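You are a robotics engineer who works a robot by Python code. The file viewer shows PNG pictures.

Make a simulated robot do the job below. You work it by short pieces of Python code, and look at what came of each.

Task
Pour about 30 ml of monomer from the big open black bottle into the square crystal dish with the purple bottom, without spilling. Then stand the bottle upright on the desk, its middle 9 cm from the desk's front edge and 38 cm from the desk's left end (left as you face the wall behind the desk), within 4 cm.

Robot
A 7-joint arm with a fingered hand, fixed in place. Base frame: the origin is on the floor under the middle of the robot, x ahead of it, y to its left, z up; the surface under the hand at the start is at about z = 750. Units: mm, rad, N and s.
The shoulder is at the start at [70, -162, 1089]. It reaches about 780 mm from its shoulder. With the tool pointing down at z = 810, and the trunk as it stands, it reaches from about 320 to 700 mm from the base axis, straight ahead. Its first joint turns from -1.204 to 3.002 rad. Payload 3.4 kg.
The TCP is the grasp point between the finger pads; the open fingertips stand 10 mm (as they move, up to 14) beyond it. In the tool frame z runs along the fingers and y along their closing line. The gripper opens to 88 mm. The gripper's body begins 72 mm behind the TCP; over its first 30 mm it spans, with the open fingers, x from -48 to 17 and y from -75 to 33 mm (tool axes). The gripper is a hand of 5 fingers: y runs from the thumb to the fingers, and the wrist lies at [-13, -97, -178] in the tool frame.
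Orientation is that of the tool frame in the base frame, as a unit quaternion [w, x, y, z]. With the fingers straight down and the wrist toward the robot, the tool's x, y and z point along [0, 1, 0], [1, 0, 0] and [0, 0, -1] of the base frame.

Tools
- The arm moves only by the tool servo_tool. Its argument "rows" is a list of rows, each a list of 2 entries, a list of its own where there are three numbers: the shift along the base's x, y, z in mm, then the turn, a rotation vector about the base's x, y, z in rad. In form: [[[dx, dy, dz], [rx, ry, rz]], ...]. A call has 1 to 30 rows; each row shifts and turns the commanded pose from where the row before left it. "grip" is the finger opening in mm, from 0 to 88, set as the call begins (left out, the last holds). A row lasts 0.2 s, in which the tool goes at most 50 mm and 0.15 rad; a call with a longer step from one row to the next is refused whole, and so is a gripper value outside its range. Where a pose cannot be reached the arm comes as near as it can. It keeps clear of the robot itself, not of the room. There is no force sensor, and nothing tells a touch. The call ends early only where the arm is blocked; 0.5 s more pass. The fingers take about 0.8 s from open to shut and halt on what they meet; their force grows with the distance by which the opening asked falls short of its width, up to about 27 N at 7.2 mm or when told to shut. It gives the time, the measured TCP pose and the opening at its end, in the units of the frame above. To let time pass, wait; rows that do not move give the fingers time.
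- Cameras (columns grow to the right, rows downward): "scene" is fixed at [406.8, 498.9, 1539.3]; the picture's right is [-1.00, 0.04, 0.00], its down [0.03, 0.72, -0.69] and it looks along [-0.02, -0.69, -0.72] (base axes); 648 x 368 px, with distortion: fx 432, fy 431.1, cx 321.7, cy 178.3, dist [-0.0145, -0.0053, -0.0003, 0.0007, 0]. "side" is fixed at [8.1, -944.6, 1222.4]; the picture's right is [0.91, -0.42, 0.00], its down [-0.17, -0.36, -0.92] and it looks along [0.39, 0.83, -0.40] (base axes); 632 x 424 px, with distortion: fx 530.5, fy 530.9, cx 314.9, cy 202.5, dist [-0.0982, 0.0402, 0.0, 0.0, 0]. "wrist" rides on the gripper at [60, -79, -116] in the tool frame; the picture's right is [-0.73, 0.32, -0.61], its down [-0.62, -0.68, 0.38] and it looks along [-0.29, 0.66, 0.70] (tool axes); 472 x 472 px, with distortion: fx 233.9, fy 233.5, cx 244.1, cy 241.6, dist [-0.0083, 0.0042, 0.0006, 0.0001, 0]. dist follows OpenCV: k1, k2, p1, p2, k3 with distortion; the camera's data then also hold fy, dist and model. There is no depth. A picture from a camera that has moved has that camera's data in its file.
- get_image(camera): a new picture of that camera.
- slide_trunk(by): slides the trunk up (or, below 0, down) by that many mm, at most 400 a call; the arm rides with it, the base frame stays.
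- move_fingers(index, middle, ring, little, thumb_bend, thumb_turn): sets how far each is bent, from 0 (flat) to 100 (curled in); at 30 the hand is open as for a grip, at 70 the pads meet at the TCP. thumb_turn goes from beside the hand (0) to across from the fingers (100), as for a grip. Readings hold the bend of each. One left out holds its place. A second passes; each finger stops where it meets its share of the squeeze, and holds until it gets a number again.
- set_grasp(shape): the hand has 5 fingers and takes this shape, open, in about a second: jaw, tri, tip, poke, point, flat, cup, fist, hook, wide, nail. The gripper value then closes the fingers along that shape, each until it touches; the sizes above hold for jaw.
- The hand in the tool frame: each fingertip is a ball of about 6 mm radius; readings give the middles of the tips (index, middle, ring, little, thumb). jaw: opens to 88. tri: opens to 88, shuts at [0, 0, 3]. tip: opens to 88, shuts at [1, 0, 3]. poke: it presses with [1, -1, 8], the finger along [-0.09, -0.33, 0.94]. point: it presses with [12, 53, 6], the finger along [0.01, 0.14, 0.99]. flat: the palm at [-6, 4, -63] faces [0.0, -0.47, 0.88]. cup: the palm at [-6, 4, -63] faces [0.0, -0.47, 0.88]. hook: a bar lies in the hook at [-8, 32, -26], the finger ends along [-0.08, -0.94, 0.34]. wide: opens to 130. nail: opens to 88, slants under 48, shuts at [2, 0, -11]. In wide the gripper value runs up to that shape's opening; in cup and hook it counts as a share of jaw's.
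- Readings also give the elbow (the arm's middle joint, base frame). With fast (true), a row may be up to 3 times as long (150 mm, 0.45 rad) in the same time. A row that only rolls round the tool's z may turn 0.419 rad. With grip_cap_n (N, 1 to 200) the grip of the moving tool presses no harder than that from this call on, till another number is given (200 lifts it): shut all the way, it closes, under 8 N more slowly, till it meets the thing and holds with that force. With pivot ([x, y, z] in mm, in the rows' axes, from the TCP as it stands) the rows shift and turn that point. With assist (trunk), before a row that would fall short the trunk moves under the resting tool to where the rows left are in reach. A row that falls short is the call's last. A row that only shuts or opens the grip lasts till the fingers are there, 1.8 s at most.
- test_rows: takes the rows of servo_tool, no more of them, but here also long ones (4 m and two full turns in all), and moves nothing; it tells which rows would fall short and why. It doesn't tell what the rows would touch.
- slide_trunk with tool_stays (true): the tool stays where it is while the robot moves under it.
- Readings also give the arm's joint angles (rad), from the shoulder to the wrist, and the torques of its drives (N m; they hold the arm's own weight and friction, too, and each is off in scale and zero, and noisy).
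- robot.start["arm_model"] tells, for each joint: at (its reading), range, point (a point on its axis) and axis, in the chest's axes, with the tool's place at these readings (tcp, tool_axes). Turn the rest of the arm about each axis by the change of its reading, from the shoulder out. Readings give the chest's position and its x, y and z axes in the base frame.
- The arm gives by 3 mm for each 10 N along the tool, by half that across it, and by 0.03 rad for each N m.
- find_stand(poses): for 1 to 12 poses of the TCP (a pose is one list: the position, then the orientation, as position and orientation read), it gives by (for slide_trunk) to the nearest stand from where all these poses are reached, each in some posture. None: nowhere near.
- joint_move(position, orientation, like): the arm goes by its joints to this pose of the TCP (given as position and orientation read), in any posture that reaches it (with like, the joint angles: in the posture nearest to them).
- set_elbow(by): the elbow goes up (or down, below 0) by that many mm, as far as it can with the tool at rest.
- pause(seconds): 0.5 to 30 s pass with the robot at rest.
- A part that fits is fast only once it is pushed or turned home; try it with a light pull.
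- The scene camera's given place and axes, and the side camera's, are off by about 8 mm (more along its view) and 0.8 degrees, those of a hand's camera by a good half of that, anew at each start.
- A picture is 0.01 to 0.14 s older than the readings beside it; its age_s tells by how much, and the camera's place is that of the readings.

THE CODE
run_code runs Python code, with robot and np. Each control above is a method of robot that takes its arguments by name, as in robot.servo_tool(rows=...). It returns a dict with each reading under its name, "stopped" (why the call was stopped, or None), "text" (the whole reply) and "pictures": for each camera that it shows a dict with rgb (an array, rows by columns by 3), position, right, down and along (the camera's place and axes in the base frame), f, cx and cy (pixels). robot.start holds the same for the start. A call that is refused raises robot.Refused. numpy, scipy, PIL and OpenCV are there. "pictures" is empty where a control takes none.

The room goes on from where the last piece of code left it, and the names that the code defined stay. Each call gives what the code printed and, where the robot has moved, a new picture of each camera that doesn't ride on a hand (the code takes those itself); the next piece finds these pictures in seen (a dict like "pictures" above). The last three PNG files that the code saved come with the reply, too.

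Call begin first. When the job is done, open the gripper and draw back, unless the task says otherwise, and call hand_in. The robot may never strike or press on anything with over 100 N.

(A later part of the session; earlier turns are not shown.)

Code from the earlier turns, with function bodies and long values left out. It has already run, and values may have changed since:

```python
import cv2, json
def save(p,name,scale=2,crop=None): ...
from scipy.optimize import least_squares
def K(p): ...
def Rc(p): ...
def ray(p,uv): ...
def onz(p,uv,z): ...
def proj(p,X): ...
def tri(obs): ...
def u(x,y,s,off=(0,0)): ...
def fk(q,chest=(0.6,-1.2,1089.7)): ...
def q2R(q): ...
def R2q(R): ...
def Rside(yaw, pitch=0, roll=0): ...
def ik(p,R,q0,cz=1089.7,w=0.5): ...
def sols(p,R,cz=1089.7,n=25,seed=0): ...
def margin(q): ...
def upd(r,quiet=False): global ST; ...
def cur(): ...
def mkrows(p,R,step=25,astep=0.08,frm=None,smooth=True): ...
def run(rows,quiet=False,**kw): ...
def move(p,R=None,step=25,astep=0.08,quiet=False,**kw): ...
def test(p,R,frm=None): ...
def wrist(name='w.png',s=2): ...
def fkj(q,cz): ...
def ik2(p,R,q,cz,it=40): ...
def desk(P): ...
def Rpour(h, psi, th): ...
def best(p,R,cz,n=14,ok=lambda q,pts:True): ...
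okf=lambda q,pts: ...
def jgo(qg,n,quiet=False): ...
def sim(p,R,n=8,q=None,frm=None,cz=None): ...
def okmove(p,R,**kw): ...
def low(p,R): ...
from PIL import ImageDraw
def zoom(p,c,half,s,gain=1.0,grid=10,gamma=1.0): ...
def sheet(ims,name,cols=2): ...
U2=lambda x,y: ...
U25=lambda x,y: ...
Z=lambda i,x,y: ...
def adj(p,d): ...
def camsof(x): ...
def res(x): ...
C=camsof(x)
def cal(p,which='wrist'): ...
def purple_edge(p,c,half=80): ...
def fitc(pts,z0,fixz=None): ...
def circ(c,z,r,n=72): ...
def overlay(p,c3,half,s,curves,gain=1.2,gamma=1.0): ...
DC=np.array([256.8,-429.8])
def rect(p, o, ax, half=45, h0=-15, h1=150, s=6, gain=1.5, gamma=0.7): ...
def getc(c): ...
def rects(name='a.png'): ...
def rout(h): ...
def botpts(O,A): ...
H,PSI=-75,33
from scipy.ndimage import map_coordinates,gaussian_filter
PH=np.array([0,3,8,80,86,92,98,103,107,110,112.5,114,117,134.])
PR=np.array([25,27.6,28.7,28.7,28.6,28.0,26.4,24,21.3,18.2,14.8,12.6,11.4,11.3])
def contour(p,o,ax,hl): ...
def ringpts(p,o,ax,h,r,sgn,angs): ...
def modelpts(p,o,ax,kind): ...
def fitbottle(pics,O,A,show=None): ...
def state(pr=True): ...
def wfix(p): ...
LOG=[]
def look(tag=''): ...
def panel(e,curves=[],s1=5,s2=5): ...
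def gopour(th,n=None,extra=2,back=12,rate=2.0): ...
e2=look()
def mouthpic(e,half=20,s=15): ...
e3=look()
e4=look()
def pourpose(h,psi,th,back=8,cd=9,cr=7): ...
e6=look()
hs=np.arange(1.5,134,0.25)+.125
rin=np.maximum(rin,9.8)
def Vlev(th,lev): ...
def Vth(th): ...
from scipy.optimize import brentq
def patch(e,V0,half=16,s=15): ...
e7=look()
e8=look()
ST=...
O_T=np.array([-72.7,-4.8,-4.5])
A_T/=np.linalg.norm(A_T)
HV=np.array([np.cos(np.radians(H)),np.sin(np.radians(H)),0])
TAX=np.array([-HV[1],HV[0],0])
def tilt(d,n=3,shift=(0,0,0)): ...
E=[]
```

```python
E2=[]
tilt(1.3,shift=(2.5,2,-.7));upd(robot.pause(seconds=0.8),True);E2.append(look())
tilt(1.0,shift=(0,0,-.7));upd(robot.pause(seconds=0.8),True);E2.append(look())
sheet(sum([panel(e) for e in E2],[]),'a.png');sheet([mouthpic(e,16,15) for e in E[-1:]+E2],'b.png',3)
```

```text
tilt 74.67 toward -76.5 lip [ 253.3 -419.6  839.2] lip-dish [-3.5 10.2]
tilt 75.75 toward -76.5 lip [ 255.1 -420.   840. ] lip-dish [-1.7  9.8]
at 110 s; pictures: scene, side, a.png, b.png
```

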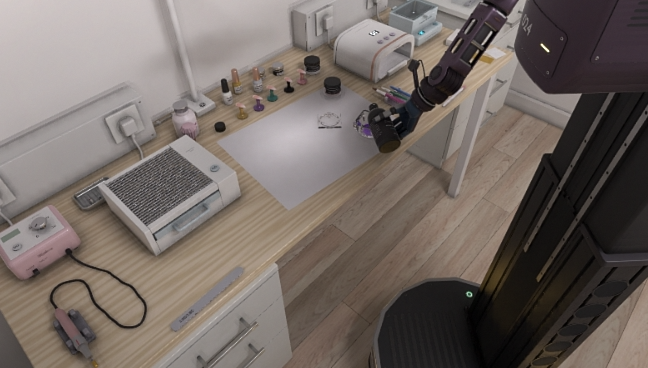

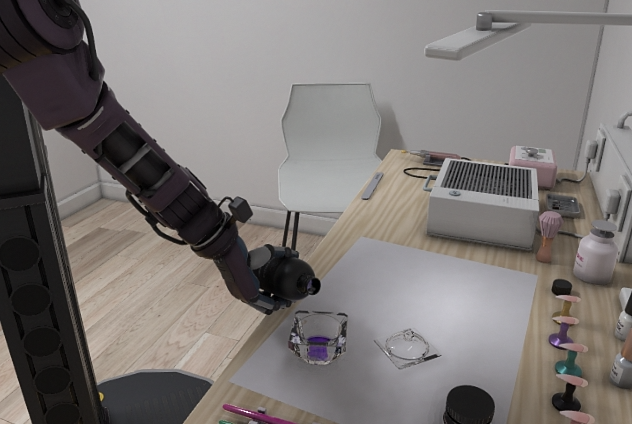

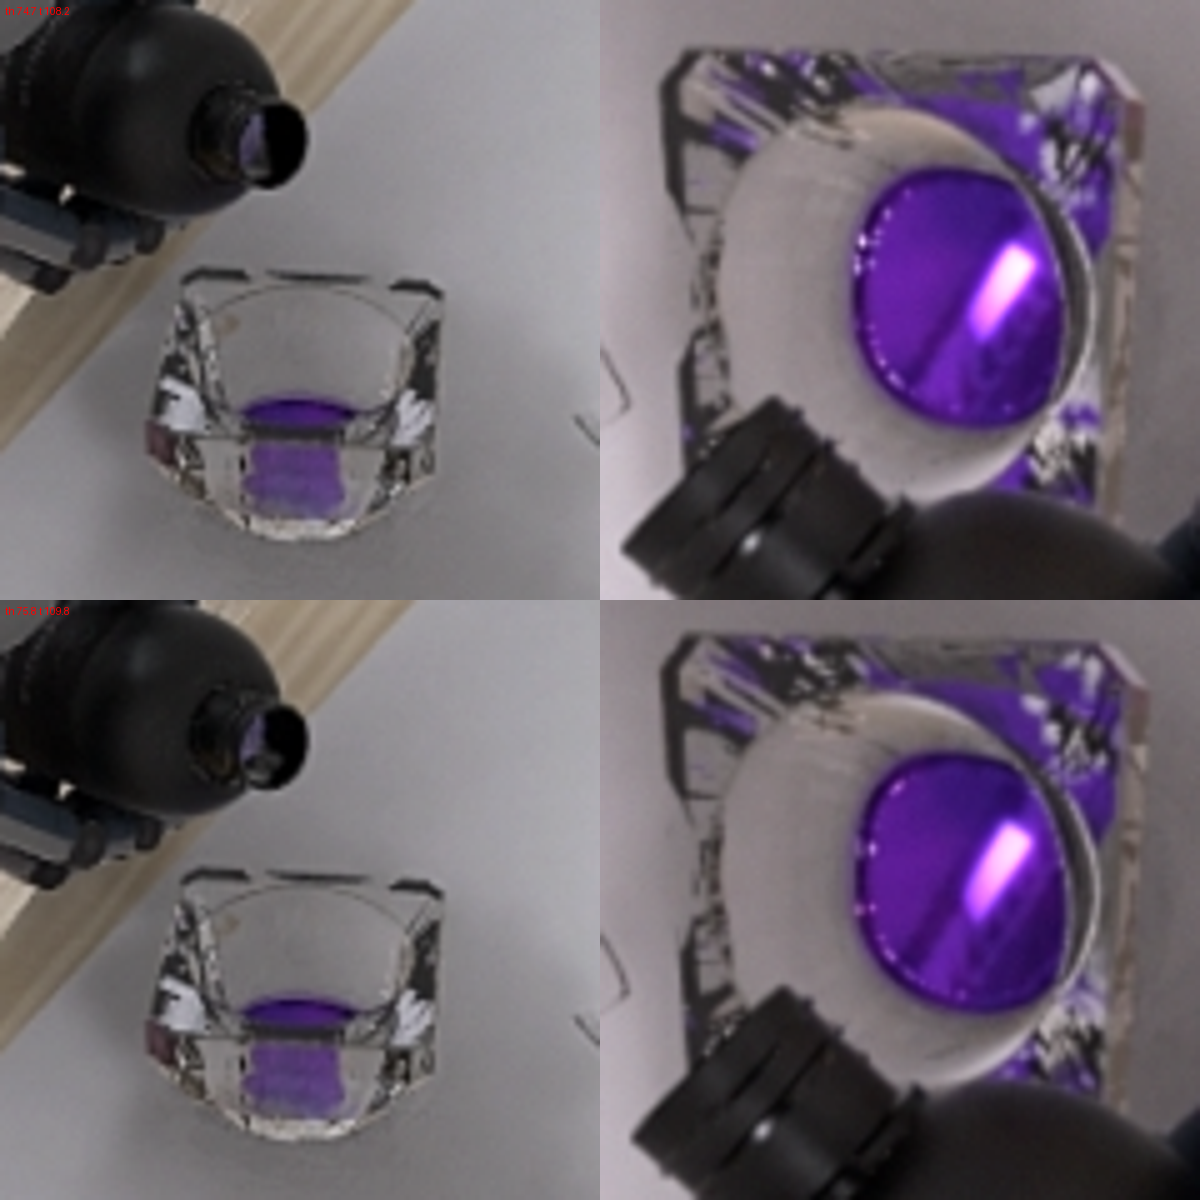

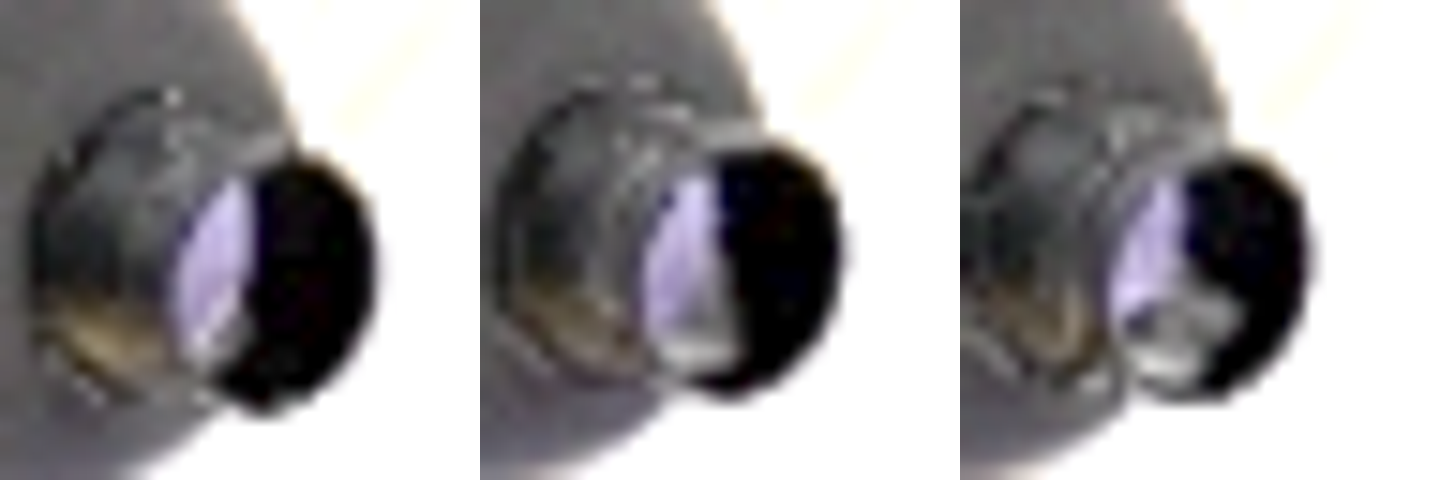

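```python
E3=[]
tilt(1.0,shift=(0,0.5,-.7));E3.append(look());upd(robot.pause(seconds=1.5),True);E3.append(look())
sheet(sum([panel(e) for e in E3],[]),'a.png');sheet([mouthpic(e,16,15) for e in E2[-1:]+E3],'b.png',3)
```

```text
tilt 76.83 toward -76.4 lip [ 252.6 -418.1  839.4] lip-dish [-4.2 11.7]
at 112 s; pictures: scene, side, a.png, b.png
```

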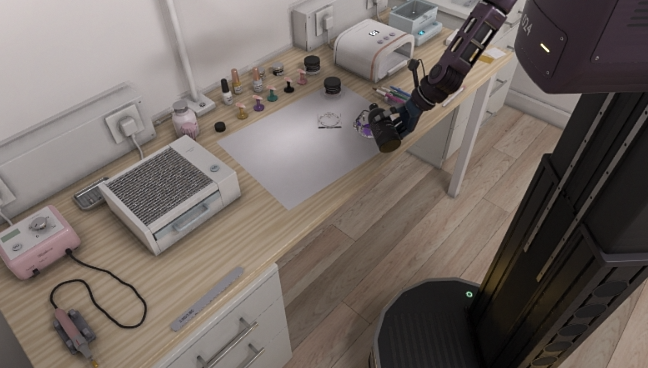

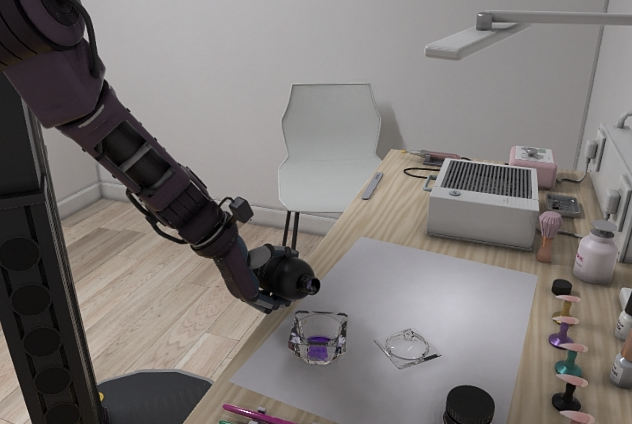

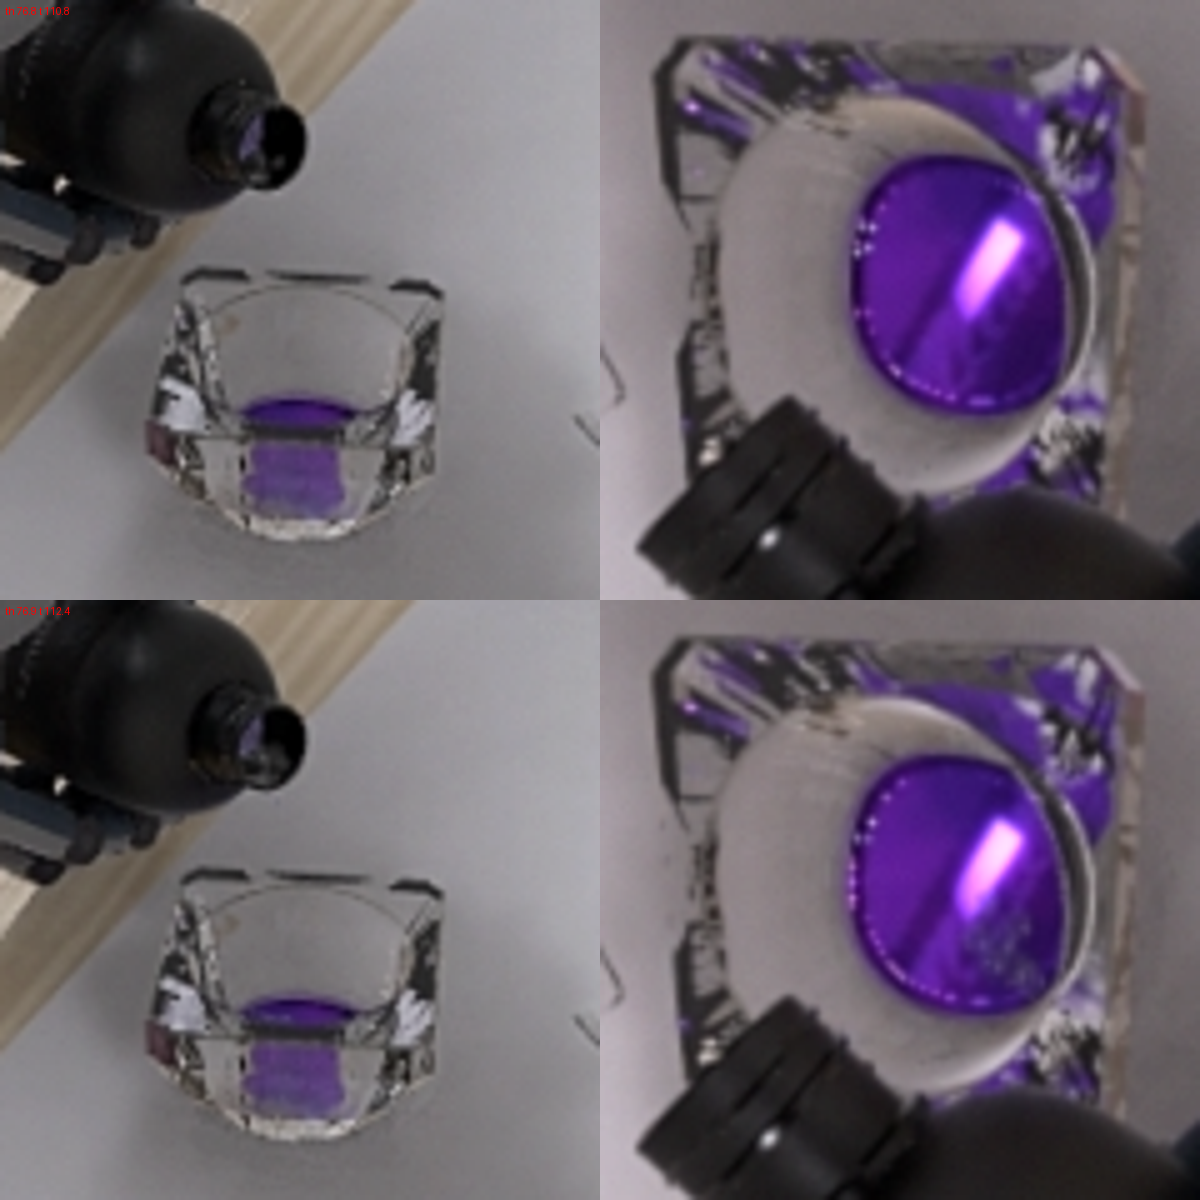

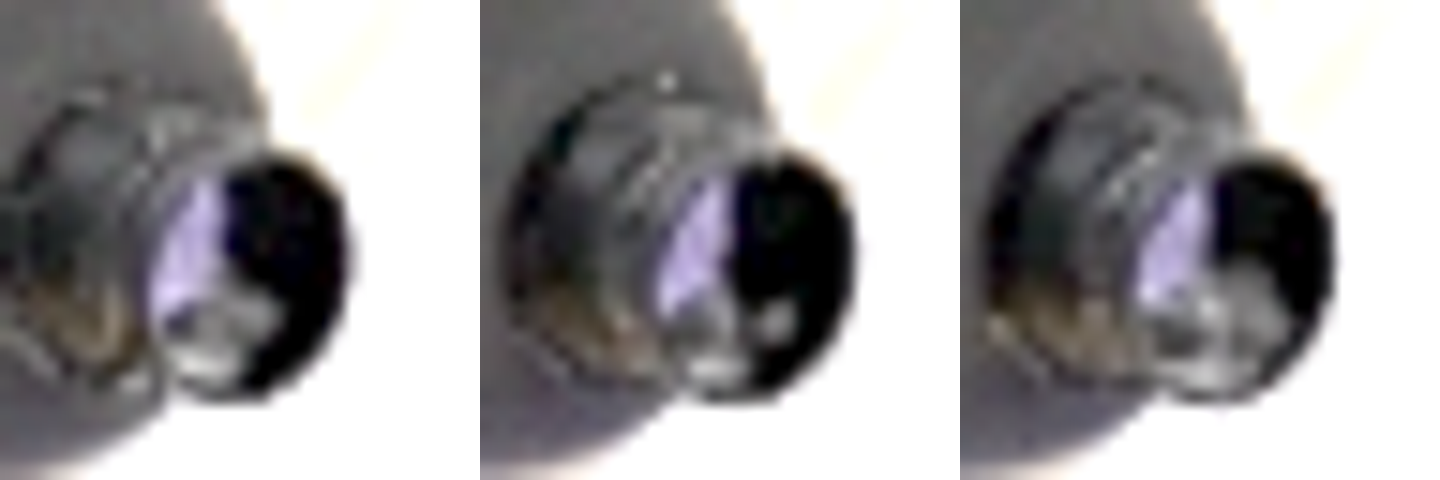

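```python
e=E3[1];c=proj(e['w'],[DC[0],DC[1],780])[0];off=(int(round(c[0]-60)),int(round(c[1]-60)))
print('wet patch',onz(e['w'],u(995-600,948-600,5,off),756.5)[:2]-DC)
E4=[]
tilt(1.7,shift=(0,-1,-1));E4.append(look());upd(robot.pause(seconds=1.0),True);E4.append(look())
tilt(-3,shift=(0,0,1.5));upd(robot.pause(seconds=1.0),True);E4.append(look())
sheet(sum([panel(e) for e in E4[:2]],[]),'a.png');sheet(panel(E4[2],s1=7,s2=7),'b.png')
```

```text
wet patch [-0.584 11.675]
tilt 78.84 toward -76.2 lip [ 253.7 -420.2  837.9] lip-dish [-3.1  9.6]
tilt 75.73 toward -76.1 lip [ 253.6 -418.1  839.7] lip-dish [-3.2 11.7]
at 117 s; pictures: scene, side, a.png, b.png
```

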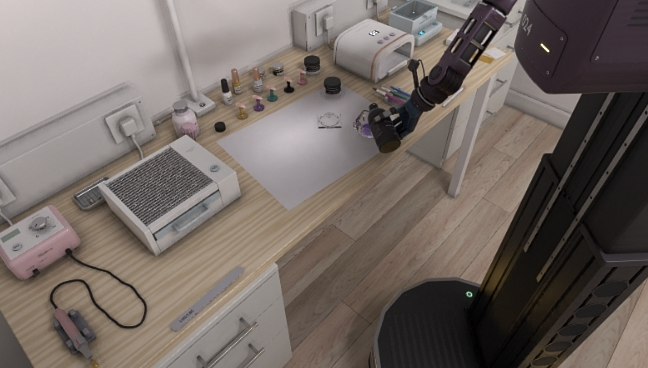

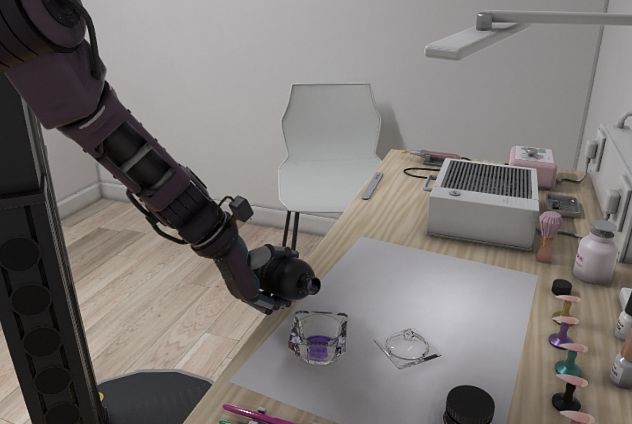

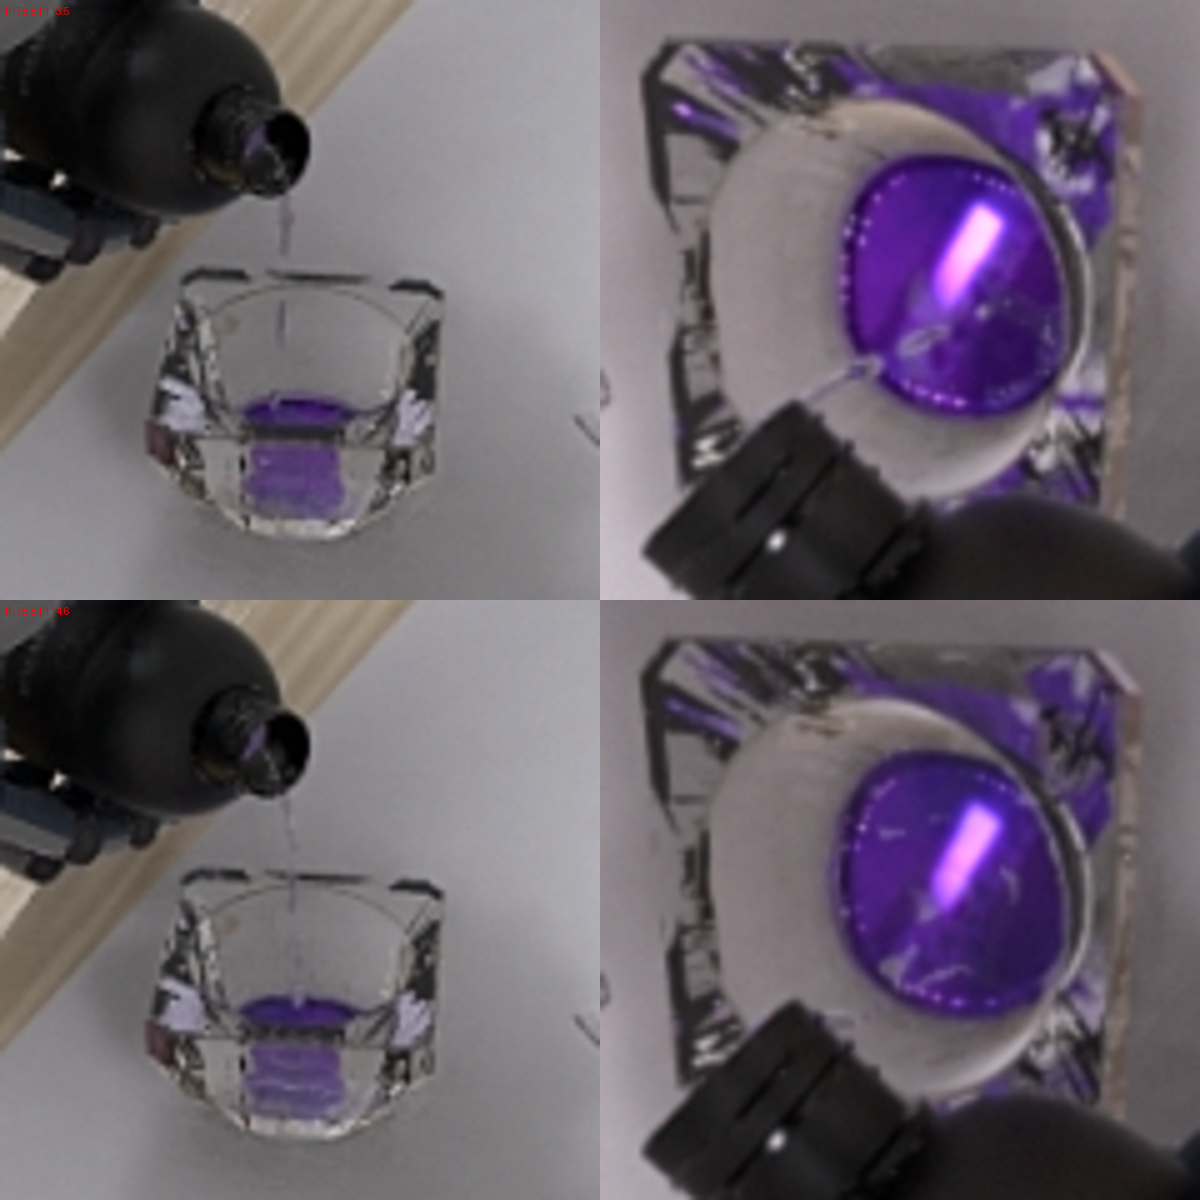

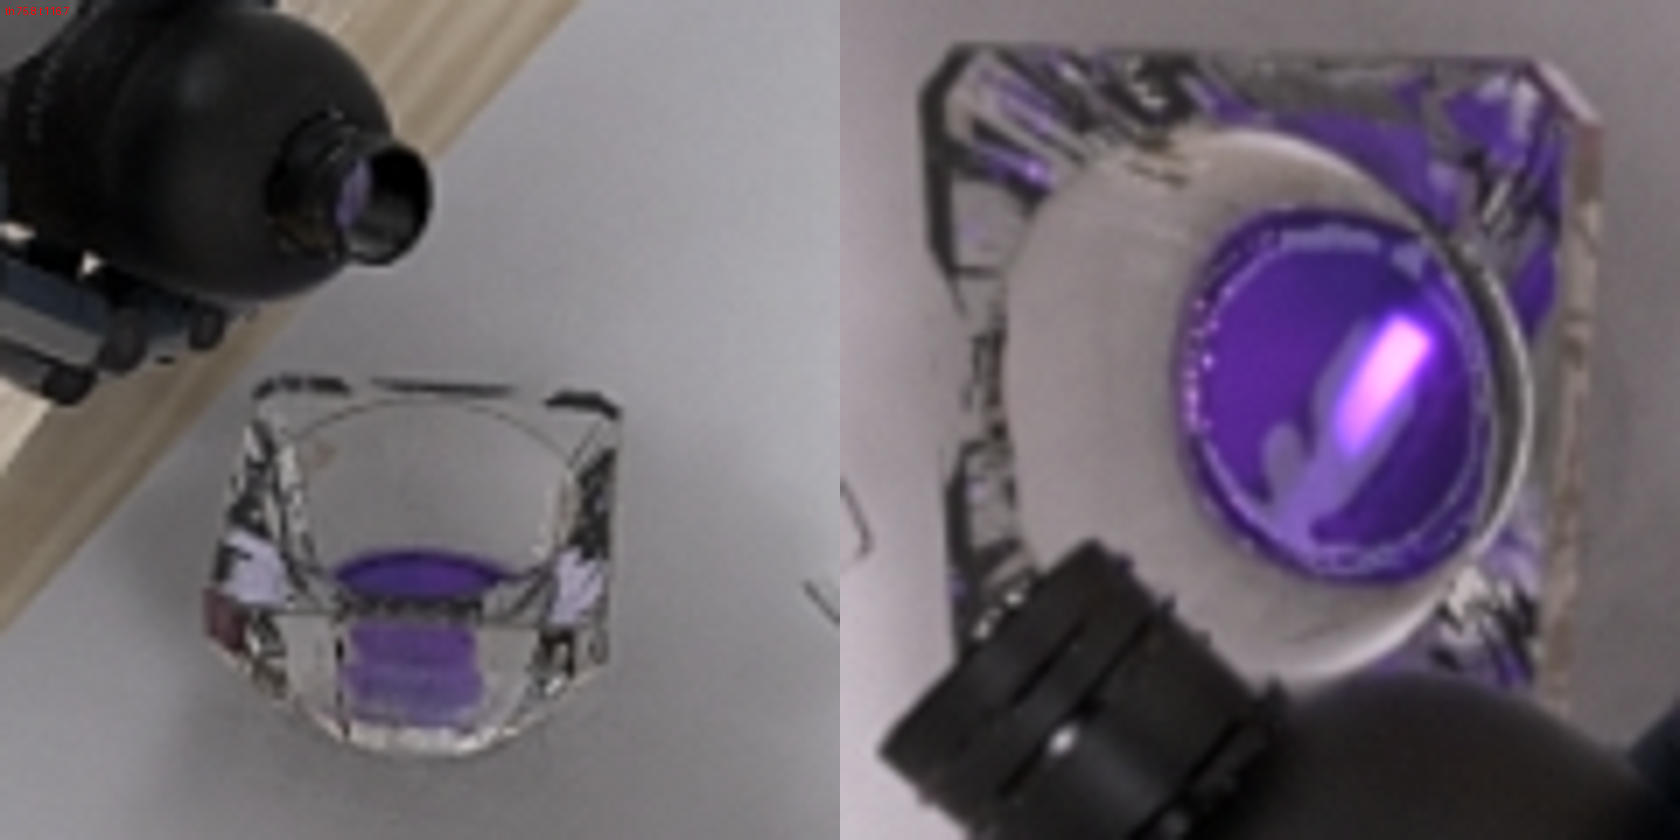

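```python
E5=[]
tilt(4.3,n=5,shift=(1,-3,-2));E5.append(look())
for k in range(2): upd(robot.pause(seconds=1.7),True);E5.append(look())
tilt(-4.3,n=4,shift=(0,0,2));upd(robot.pause(seconds=2.0),True);E5.append(look())
rcone=lambda z:23.2+(z-757.5)*(30.1-23.2)/31.5
def Vd(z,z0=756.5):
    zz=np.linspace(z0,z,100);return float(np.trapezoid(np.pi*rcone(zz)**2,zz)/1000)
print({z:round(Vd(z),1) for z in range(758,779,2)})
def lev(e,zs=(757.5,765,772,789),g=True):
    cv=[(circ(DC,z,rcone(z),36),c) for z,c in zip(zs,('lime','yellow','red','cyan'))] if g else []
    return [overlay(e['s'],[DC[0],DC[1],772],32,12,cv,1.3),overlay(e['w'],[DC[0],DC[1],778],48,8,cv,1.4)]
sheet(sum([panel(e,s1=4,s2=4) for e in E5[:3]],[]),'a.png');sheet(lev(E5[3],g=False)+lev(E5[3]),'b.png')
```

```text
tilt 79.99 toward -76.3 lip [ 254.4 -423.3  836.1] lip-dish [-2.4  6.5]
tilt 75.73 toward -76.3 lip [ 255.2 -422.2  838.5] lip-dish [-1.6  7.6]
{758: 2.5, 760: 6.0, 762: 9.6, 764: 13.4, 766: 17.2, 768: 21.2, 770: 25.4, 772: 29.7, 774: 34.1, 776: 38.7, 778: 43.5}
at 125 s; pictures: scene, side, a.png, b.png
```

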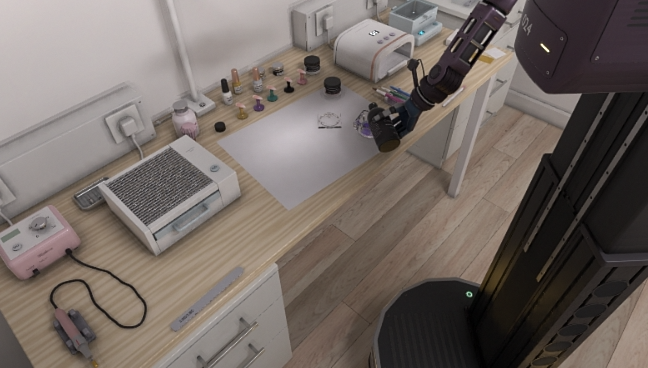

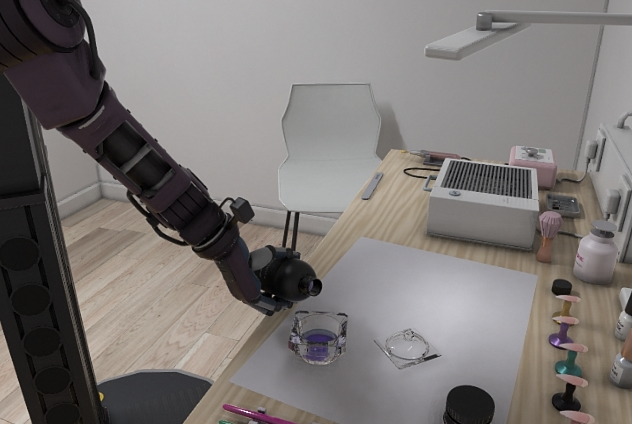

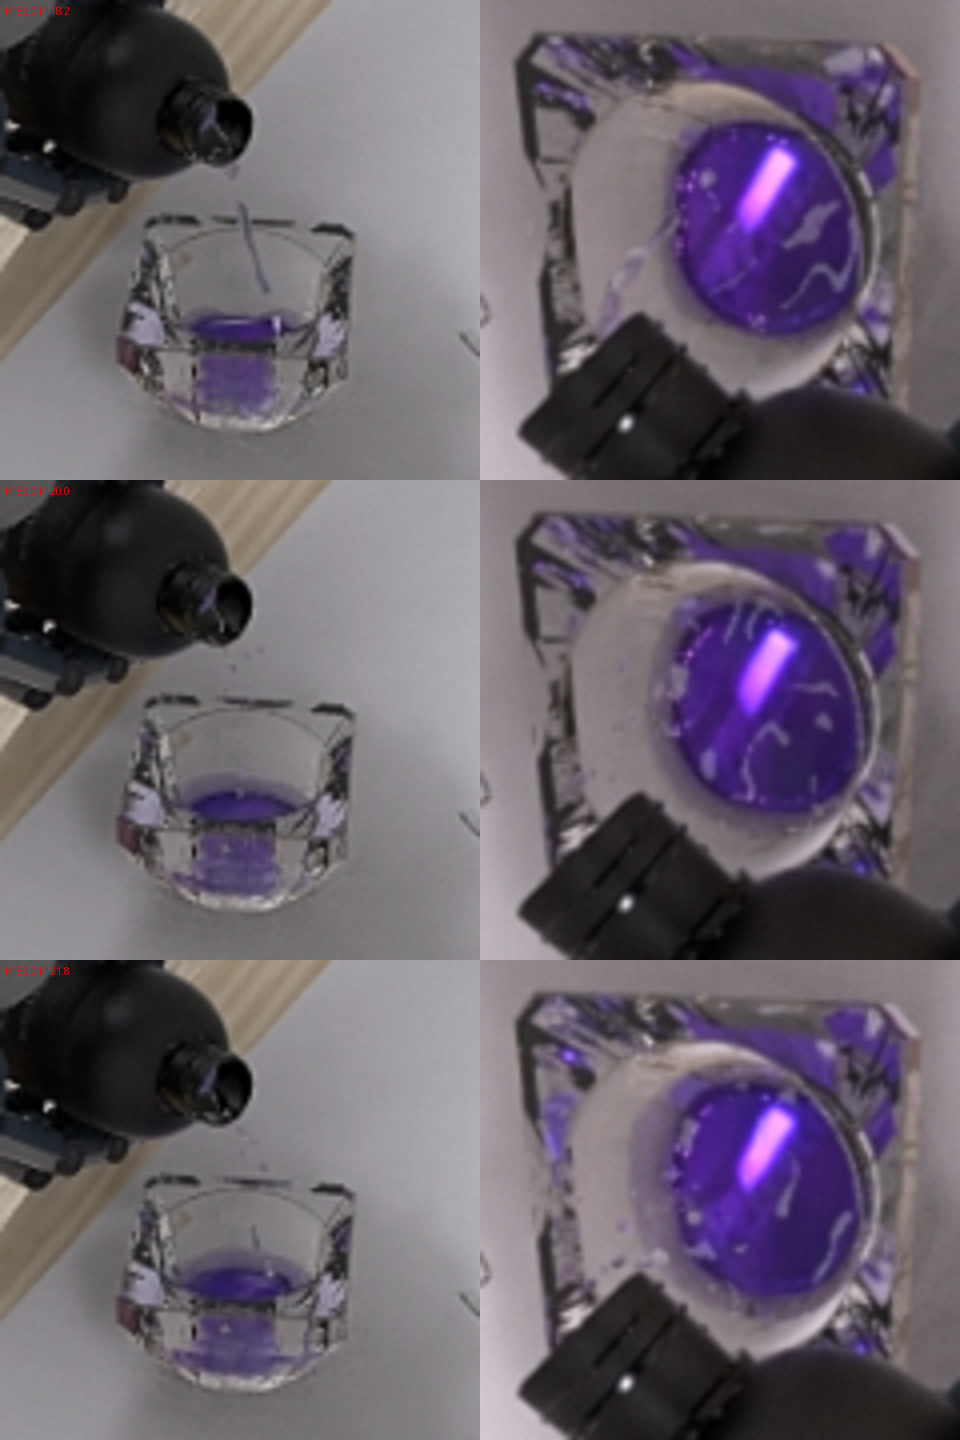

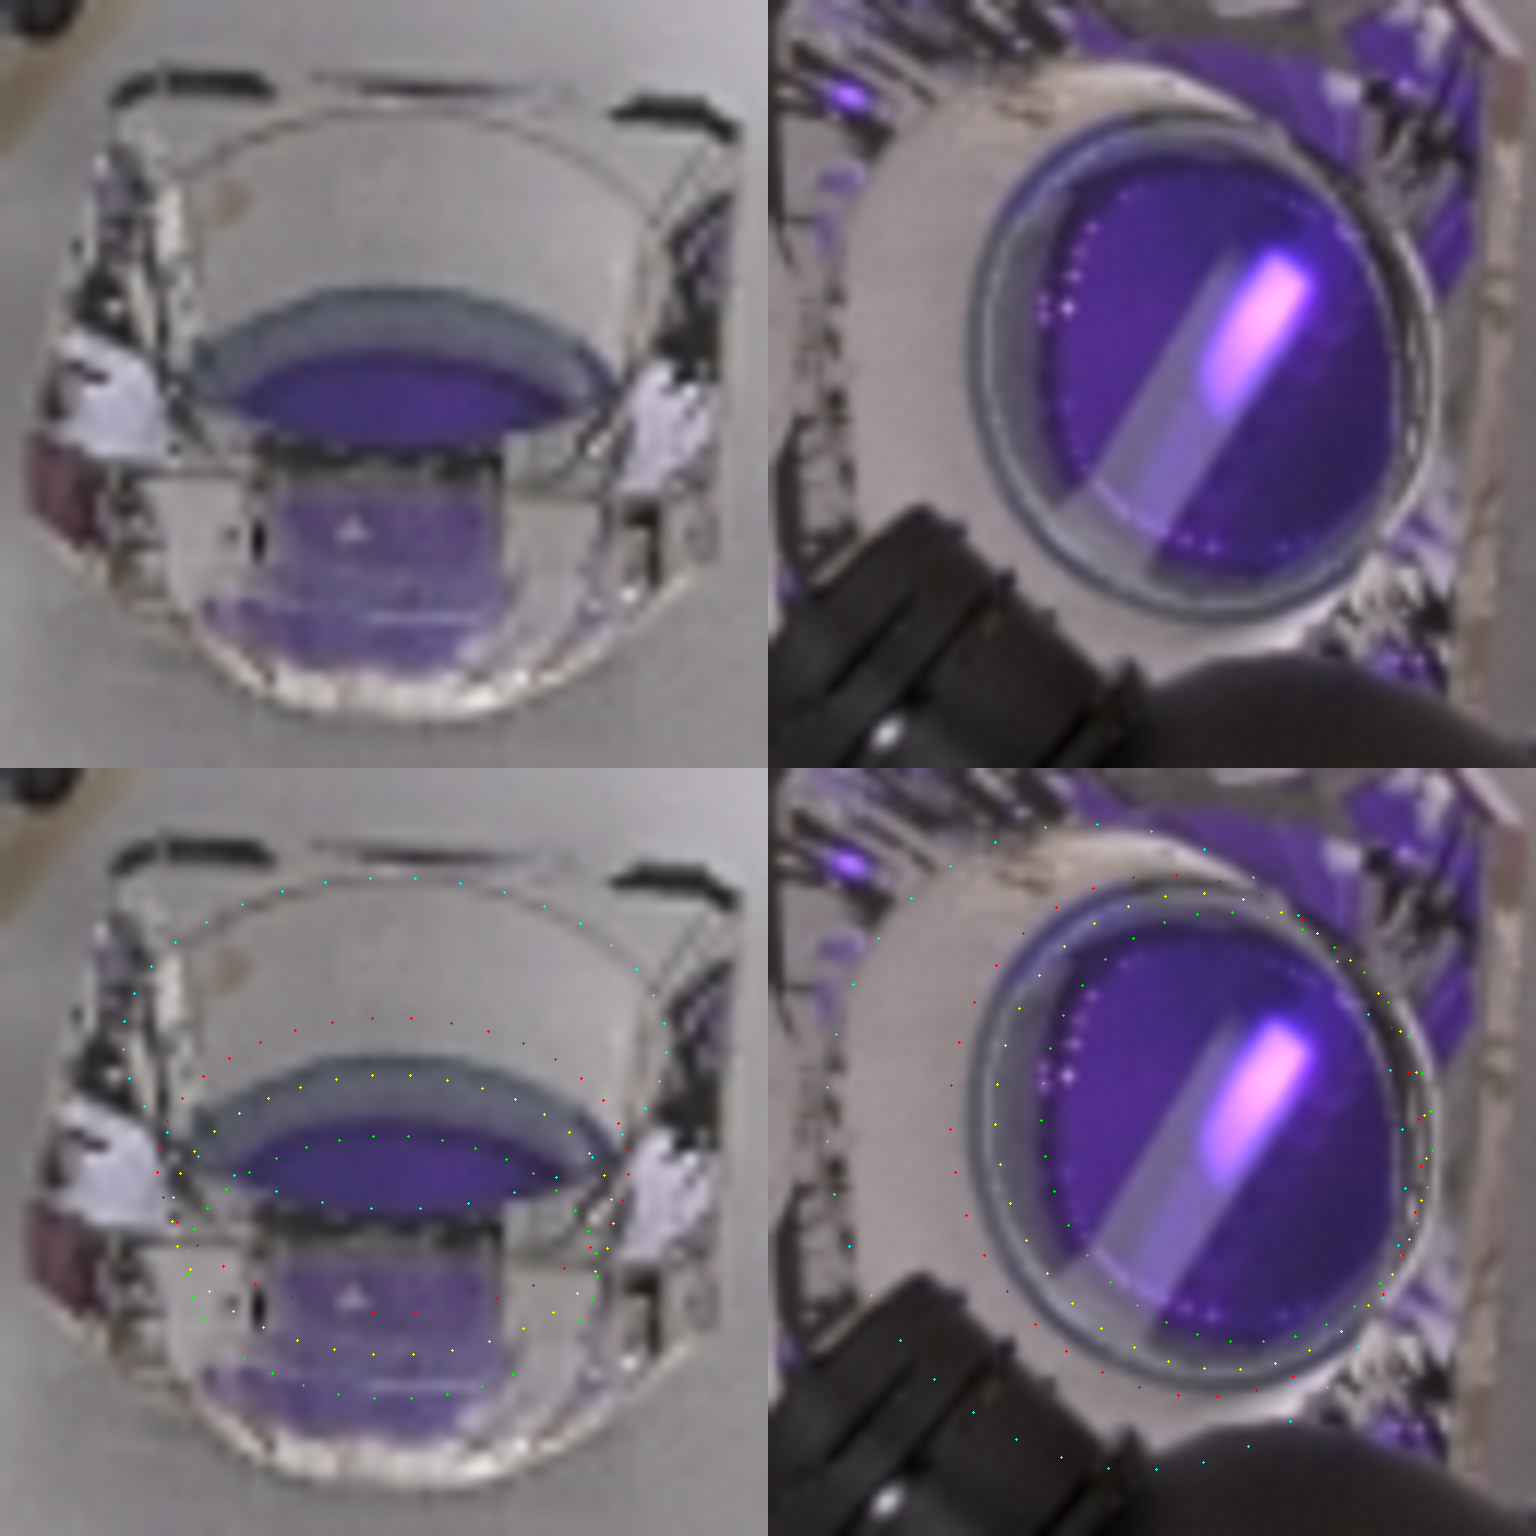

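```python
def edgepts(p,c,z,r,angs,rng,mode):
    # radial search in the picture; mode 'drop': brightness falls going inward; 'dark': darkest line
    g=gaussian_filter(np.asarray(p['rgb']).astype(float)[...,0],0.5)
    P=np.c_[c[0]+r*np.cos(angs),c[1]+r*np.sin(angs),np.full(len(angs),z)]
    q=proj(p,P);t=proj(p,np.c_[c[0]+r*np.cos(angs+.01),c[1]+r*np.sin(angs+.01),np.full(len(angs),z)])-q
    n=np.c_[t[:,1],-t[:,0]];n/=np.linalg.norm(n,axis=1)[:,None];n*=np.sign(((q-proj(p,[c[0],c[1],z]))*n).sum(1))[:,None]
    ss=np.arange(-rng,rng,.05);S=q[:,None]+ss[None,:,None]*n[:,None];v=map_coordinates(g,[S[...,1],S[...,0]],order=3)
    k=np.gradient(v,axis=1).argmax(1) if mode=='drop' else v.argmin(1)
    return q+ss[k][:,None]*n
def fitlevel(e,z0,show='a.png'):
    obs=[]
    for key,span,rng in (('w',100,3.5),('s',50,2.2)):
        p=e[key];a0=np.arctan2(*(DC-p['position'][:2])[::-1]);angs=a0+np.radians(np.linspace(-span,span,25))
        obs.append((p,edgepts(p,DC,z0,rcone(z0),angs,rng,'drop')))
    def r(v): return np.concatenate([[np.linalg.norm(onz(p,q,v[0])[:2]-DC)-v[1] for q in Q] for p,Q in obs])
    s=least_squares(r,[z0,rcone(z0)],loss='soft_l1',f_scale=.3)
    zs=[least_squares(lambda v:[np.linalg.norm(onz(p,q,v[0])[:2]-DC)-rcone(v[0]) for q in Q],[z0],loss='soft_l1',f_scale=.3).x[0] for p,Q in obs]
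    p,Q=obs[0];s2=least_squares(lambda v:[np.linalg.norm(onz(p,q,zs[1])[:2]-v[:2])-v[2] for q in Q],[DC[0],DC[1],26],loss='soft_l1',f_scale=.3)
    print('free z,r',s.x,'cone r',rcone(s.x[0]).round(2),'rms',np.std(s.fun).round(2),'| on cone: wrist,side',np.round(zs,2),'| wrist free centre',s2.x[:2]-DC,s2.x[2].round(2))
    ims=[]
    for (p,Q),(hf,sc) in zip(obs,((48,8),(32,12))):
        im,off=zoom(p,proj(p,[DC[0],DC[1],775])[0],hf,sc,1.4);d=ImageDraw.Draw(im)
        for a in (Q-off+.5)*sc-.5: d.ellipse([a[0]-2,a[1]-2,a[0]+2,a[1]+2],fill='red')
        ims.append(im)
    sheet(ims,show);return obs
upd(robot.pause(seconds=2),True);e9=look()
_=fitlevel(E5[3],768);_=fitlevel(e9,768)
# floor of the dish: sparkles on the rounded edge and top view
p=C[7];overlay(p,[DC[0],DC[1],758],42,12,[(circ(DC,757.5,23.2),'lime'),(circ(DC,755.5,20),'yellow')],2.2,.8).save('b.png')
```

```text
free z,r [766.031  27.674] cone r 25.07 rms 0.47 | on cone: wrist,side [770.39 767.76] | wrist free centre [ 0.414 -0.013] 26.9
free z,r [766.035  27.697] cone r 25.07 rms 0.47 | on cone: wrist,side [770.43 767.77] | wrist free centre [ 0.425 -0.014] 26.91
at 127 s; pictures: scene, side, a.png, b.png
```

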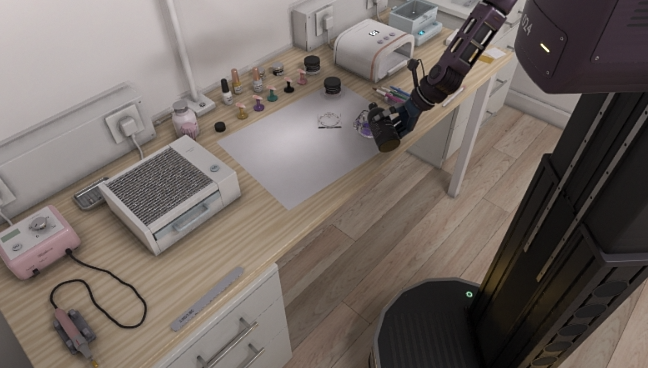

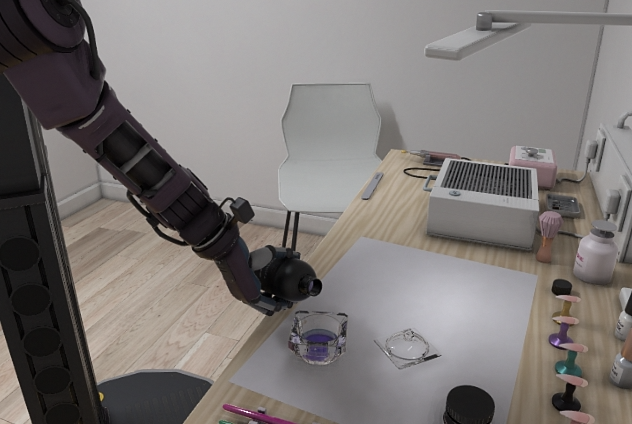

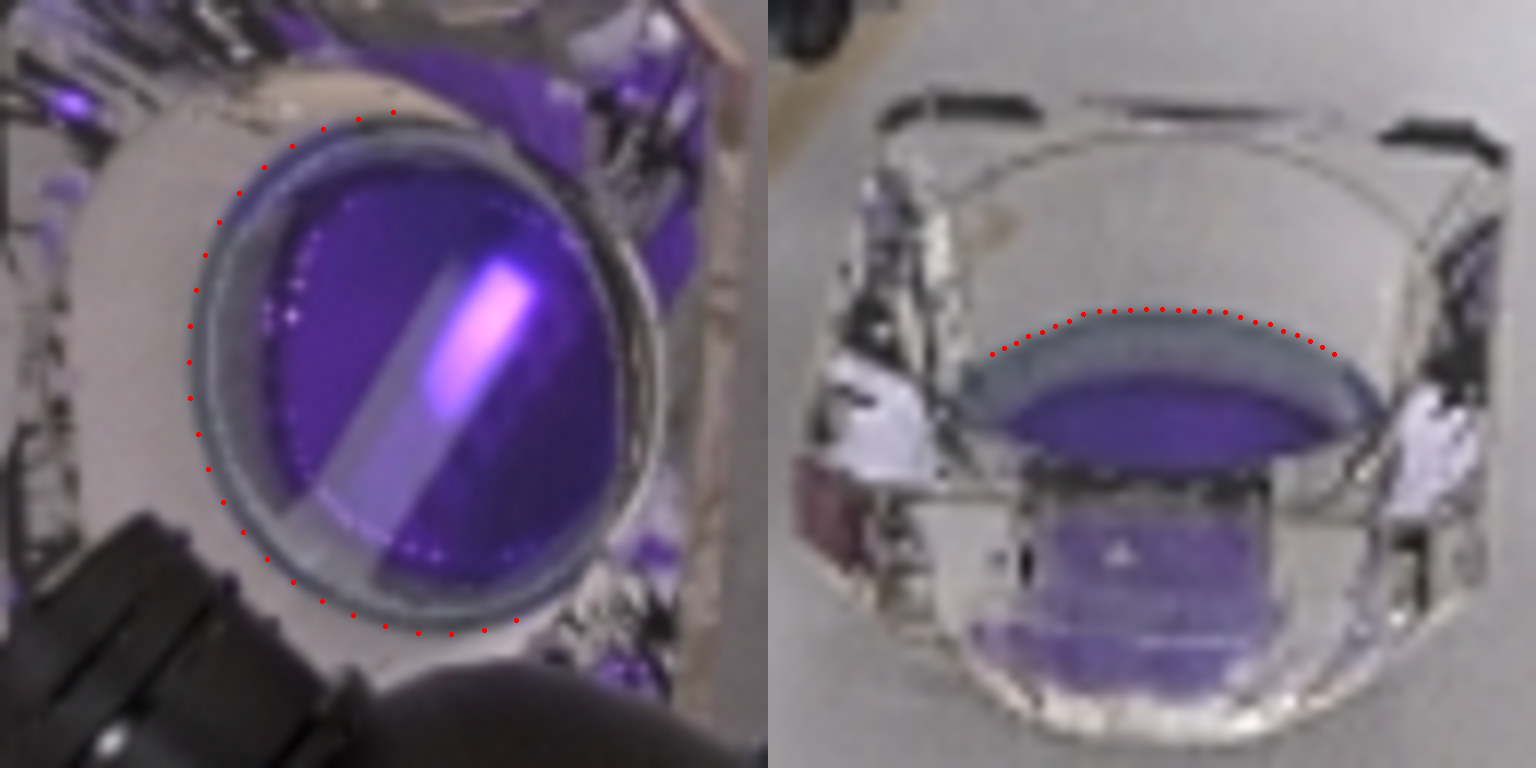

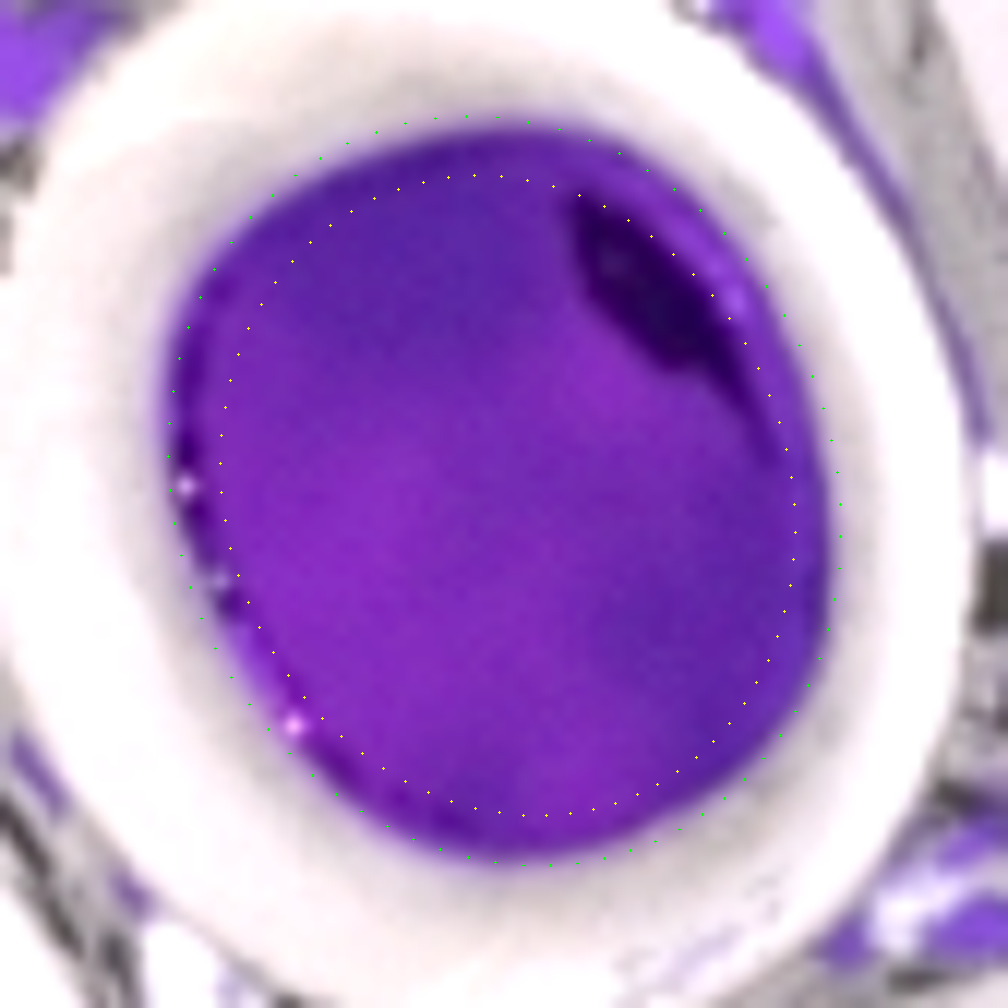

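```python
def truetilt(e):
    global ST
    keep=ST;ST=dict(ST,position=e['pose'][0],orientation=R2q(e['pose'][1]))
    o,a,er=fitbottle({'wrist':e['wf']},O_T,A_T);ST=keep
    return np.degrees(np.arccos((e['pose'][1]@a)[2]))
E6=[e9]
for k in range(3):
    tilt(0.9,n=4,shift=(0,0.7,-.3));upd(robot.pause(seconds=1.2),True);E6.append(look())
tilt(-2,n=3)
old=[E[0],E[1],E2[0],E2[1],E3[1]]
ims=[]
for e in old+E6:
    im=mouthpic(e,12,14);ImageDraw.Draw(im).text((5,5),'%.1f true %.1f'%(e['th'],truetilt(e)),fill='red');ims.append(im)
sheet(ims,'a.png',5);sheet(panel(E6[-2])+panel(E6[-1]),'b.png')
print([round(truetilt(e)-e['th'],2) for e in LOG[6:]])
```

```text
tilt 76.33 toward -76.3 lip [ 253.5 -421.8  837.9] lip-dish [-3.3  8. ]
tilt 77.58 toward -76.0 lip [ 254.8 -420.8  837.9] lip-dish [-2.  9.]
tilt 78.50 toward -76.3 lip [ 255.1 -419.8  838.6] lip-dish [-1.7 10. ]
tilt 76.41 toward -75.9 lip [ 255.5 -419.8  838.5] lip-dish [-1.3 10. ]
[np.float64(0.12), np.float64(0.21), np.float64(0.02), np.float64(0.07), np.float64(0.03), np.float64(0.11), np.float64(0.18), np.float64(0.11), np.float64(0.09), np.float64(0.16), np.float64(0.14), np.float64(0.2), np.float64(0.18), np.float64(0.19), np.float64(0.09), np.float64(0.16), np.float64(0.25), np.float64(0.22), np.float64(0.21)]
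at 135 s; pictures: scene, side, a.png, b.png
```

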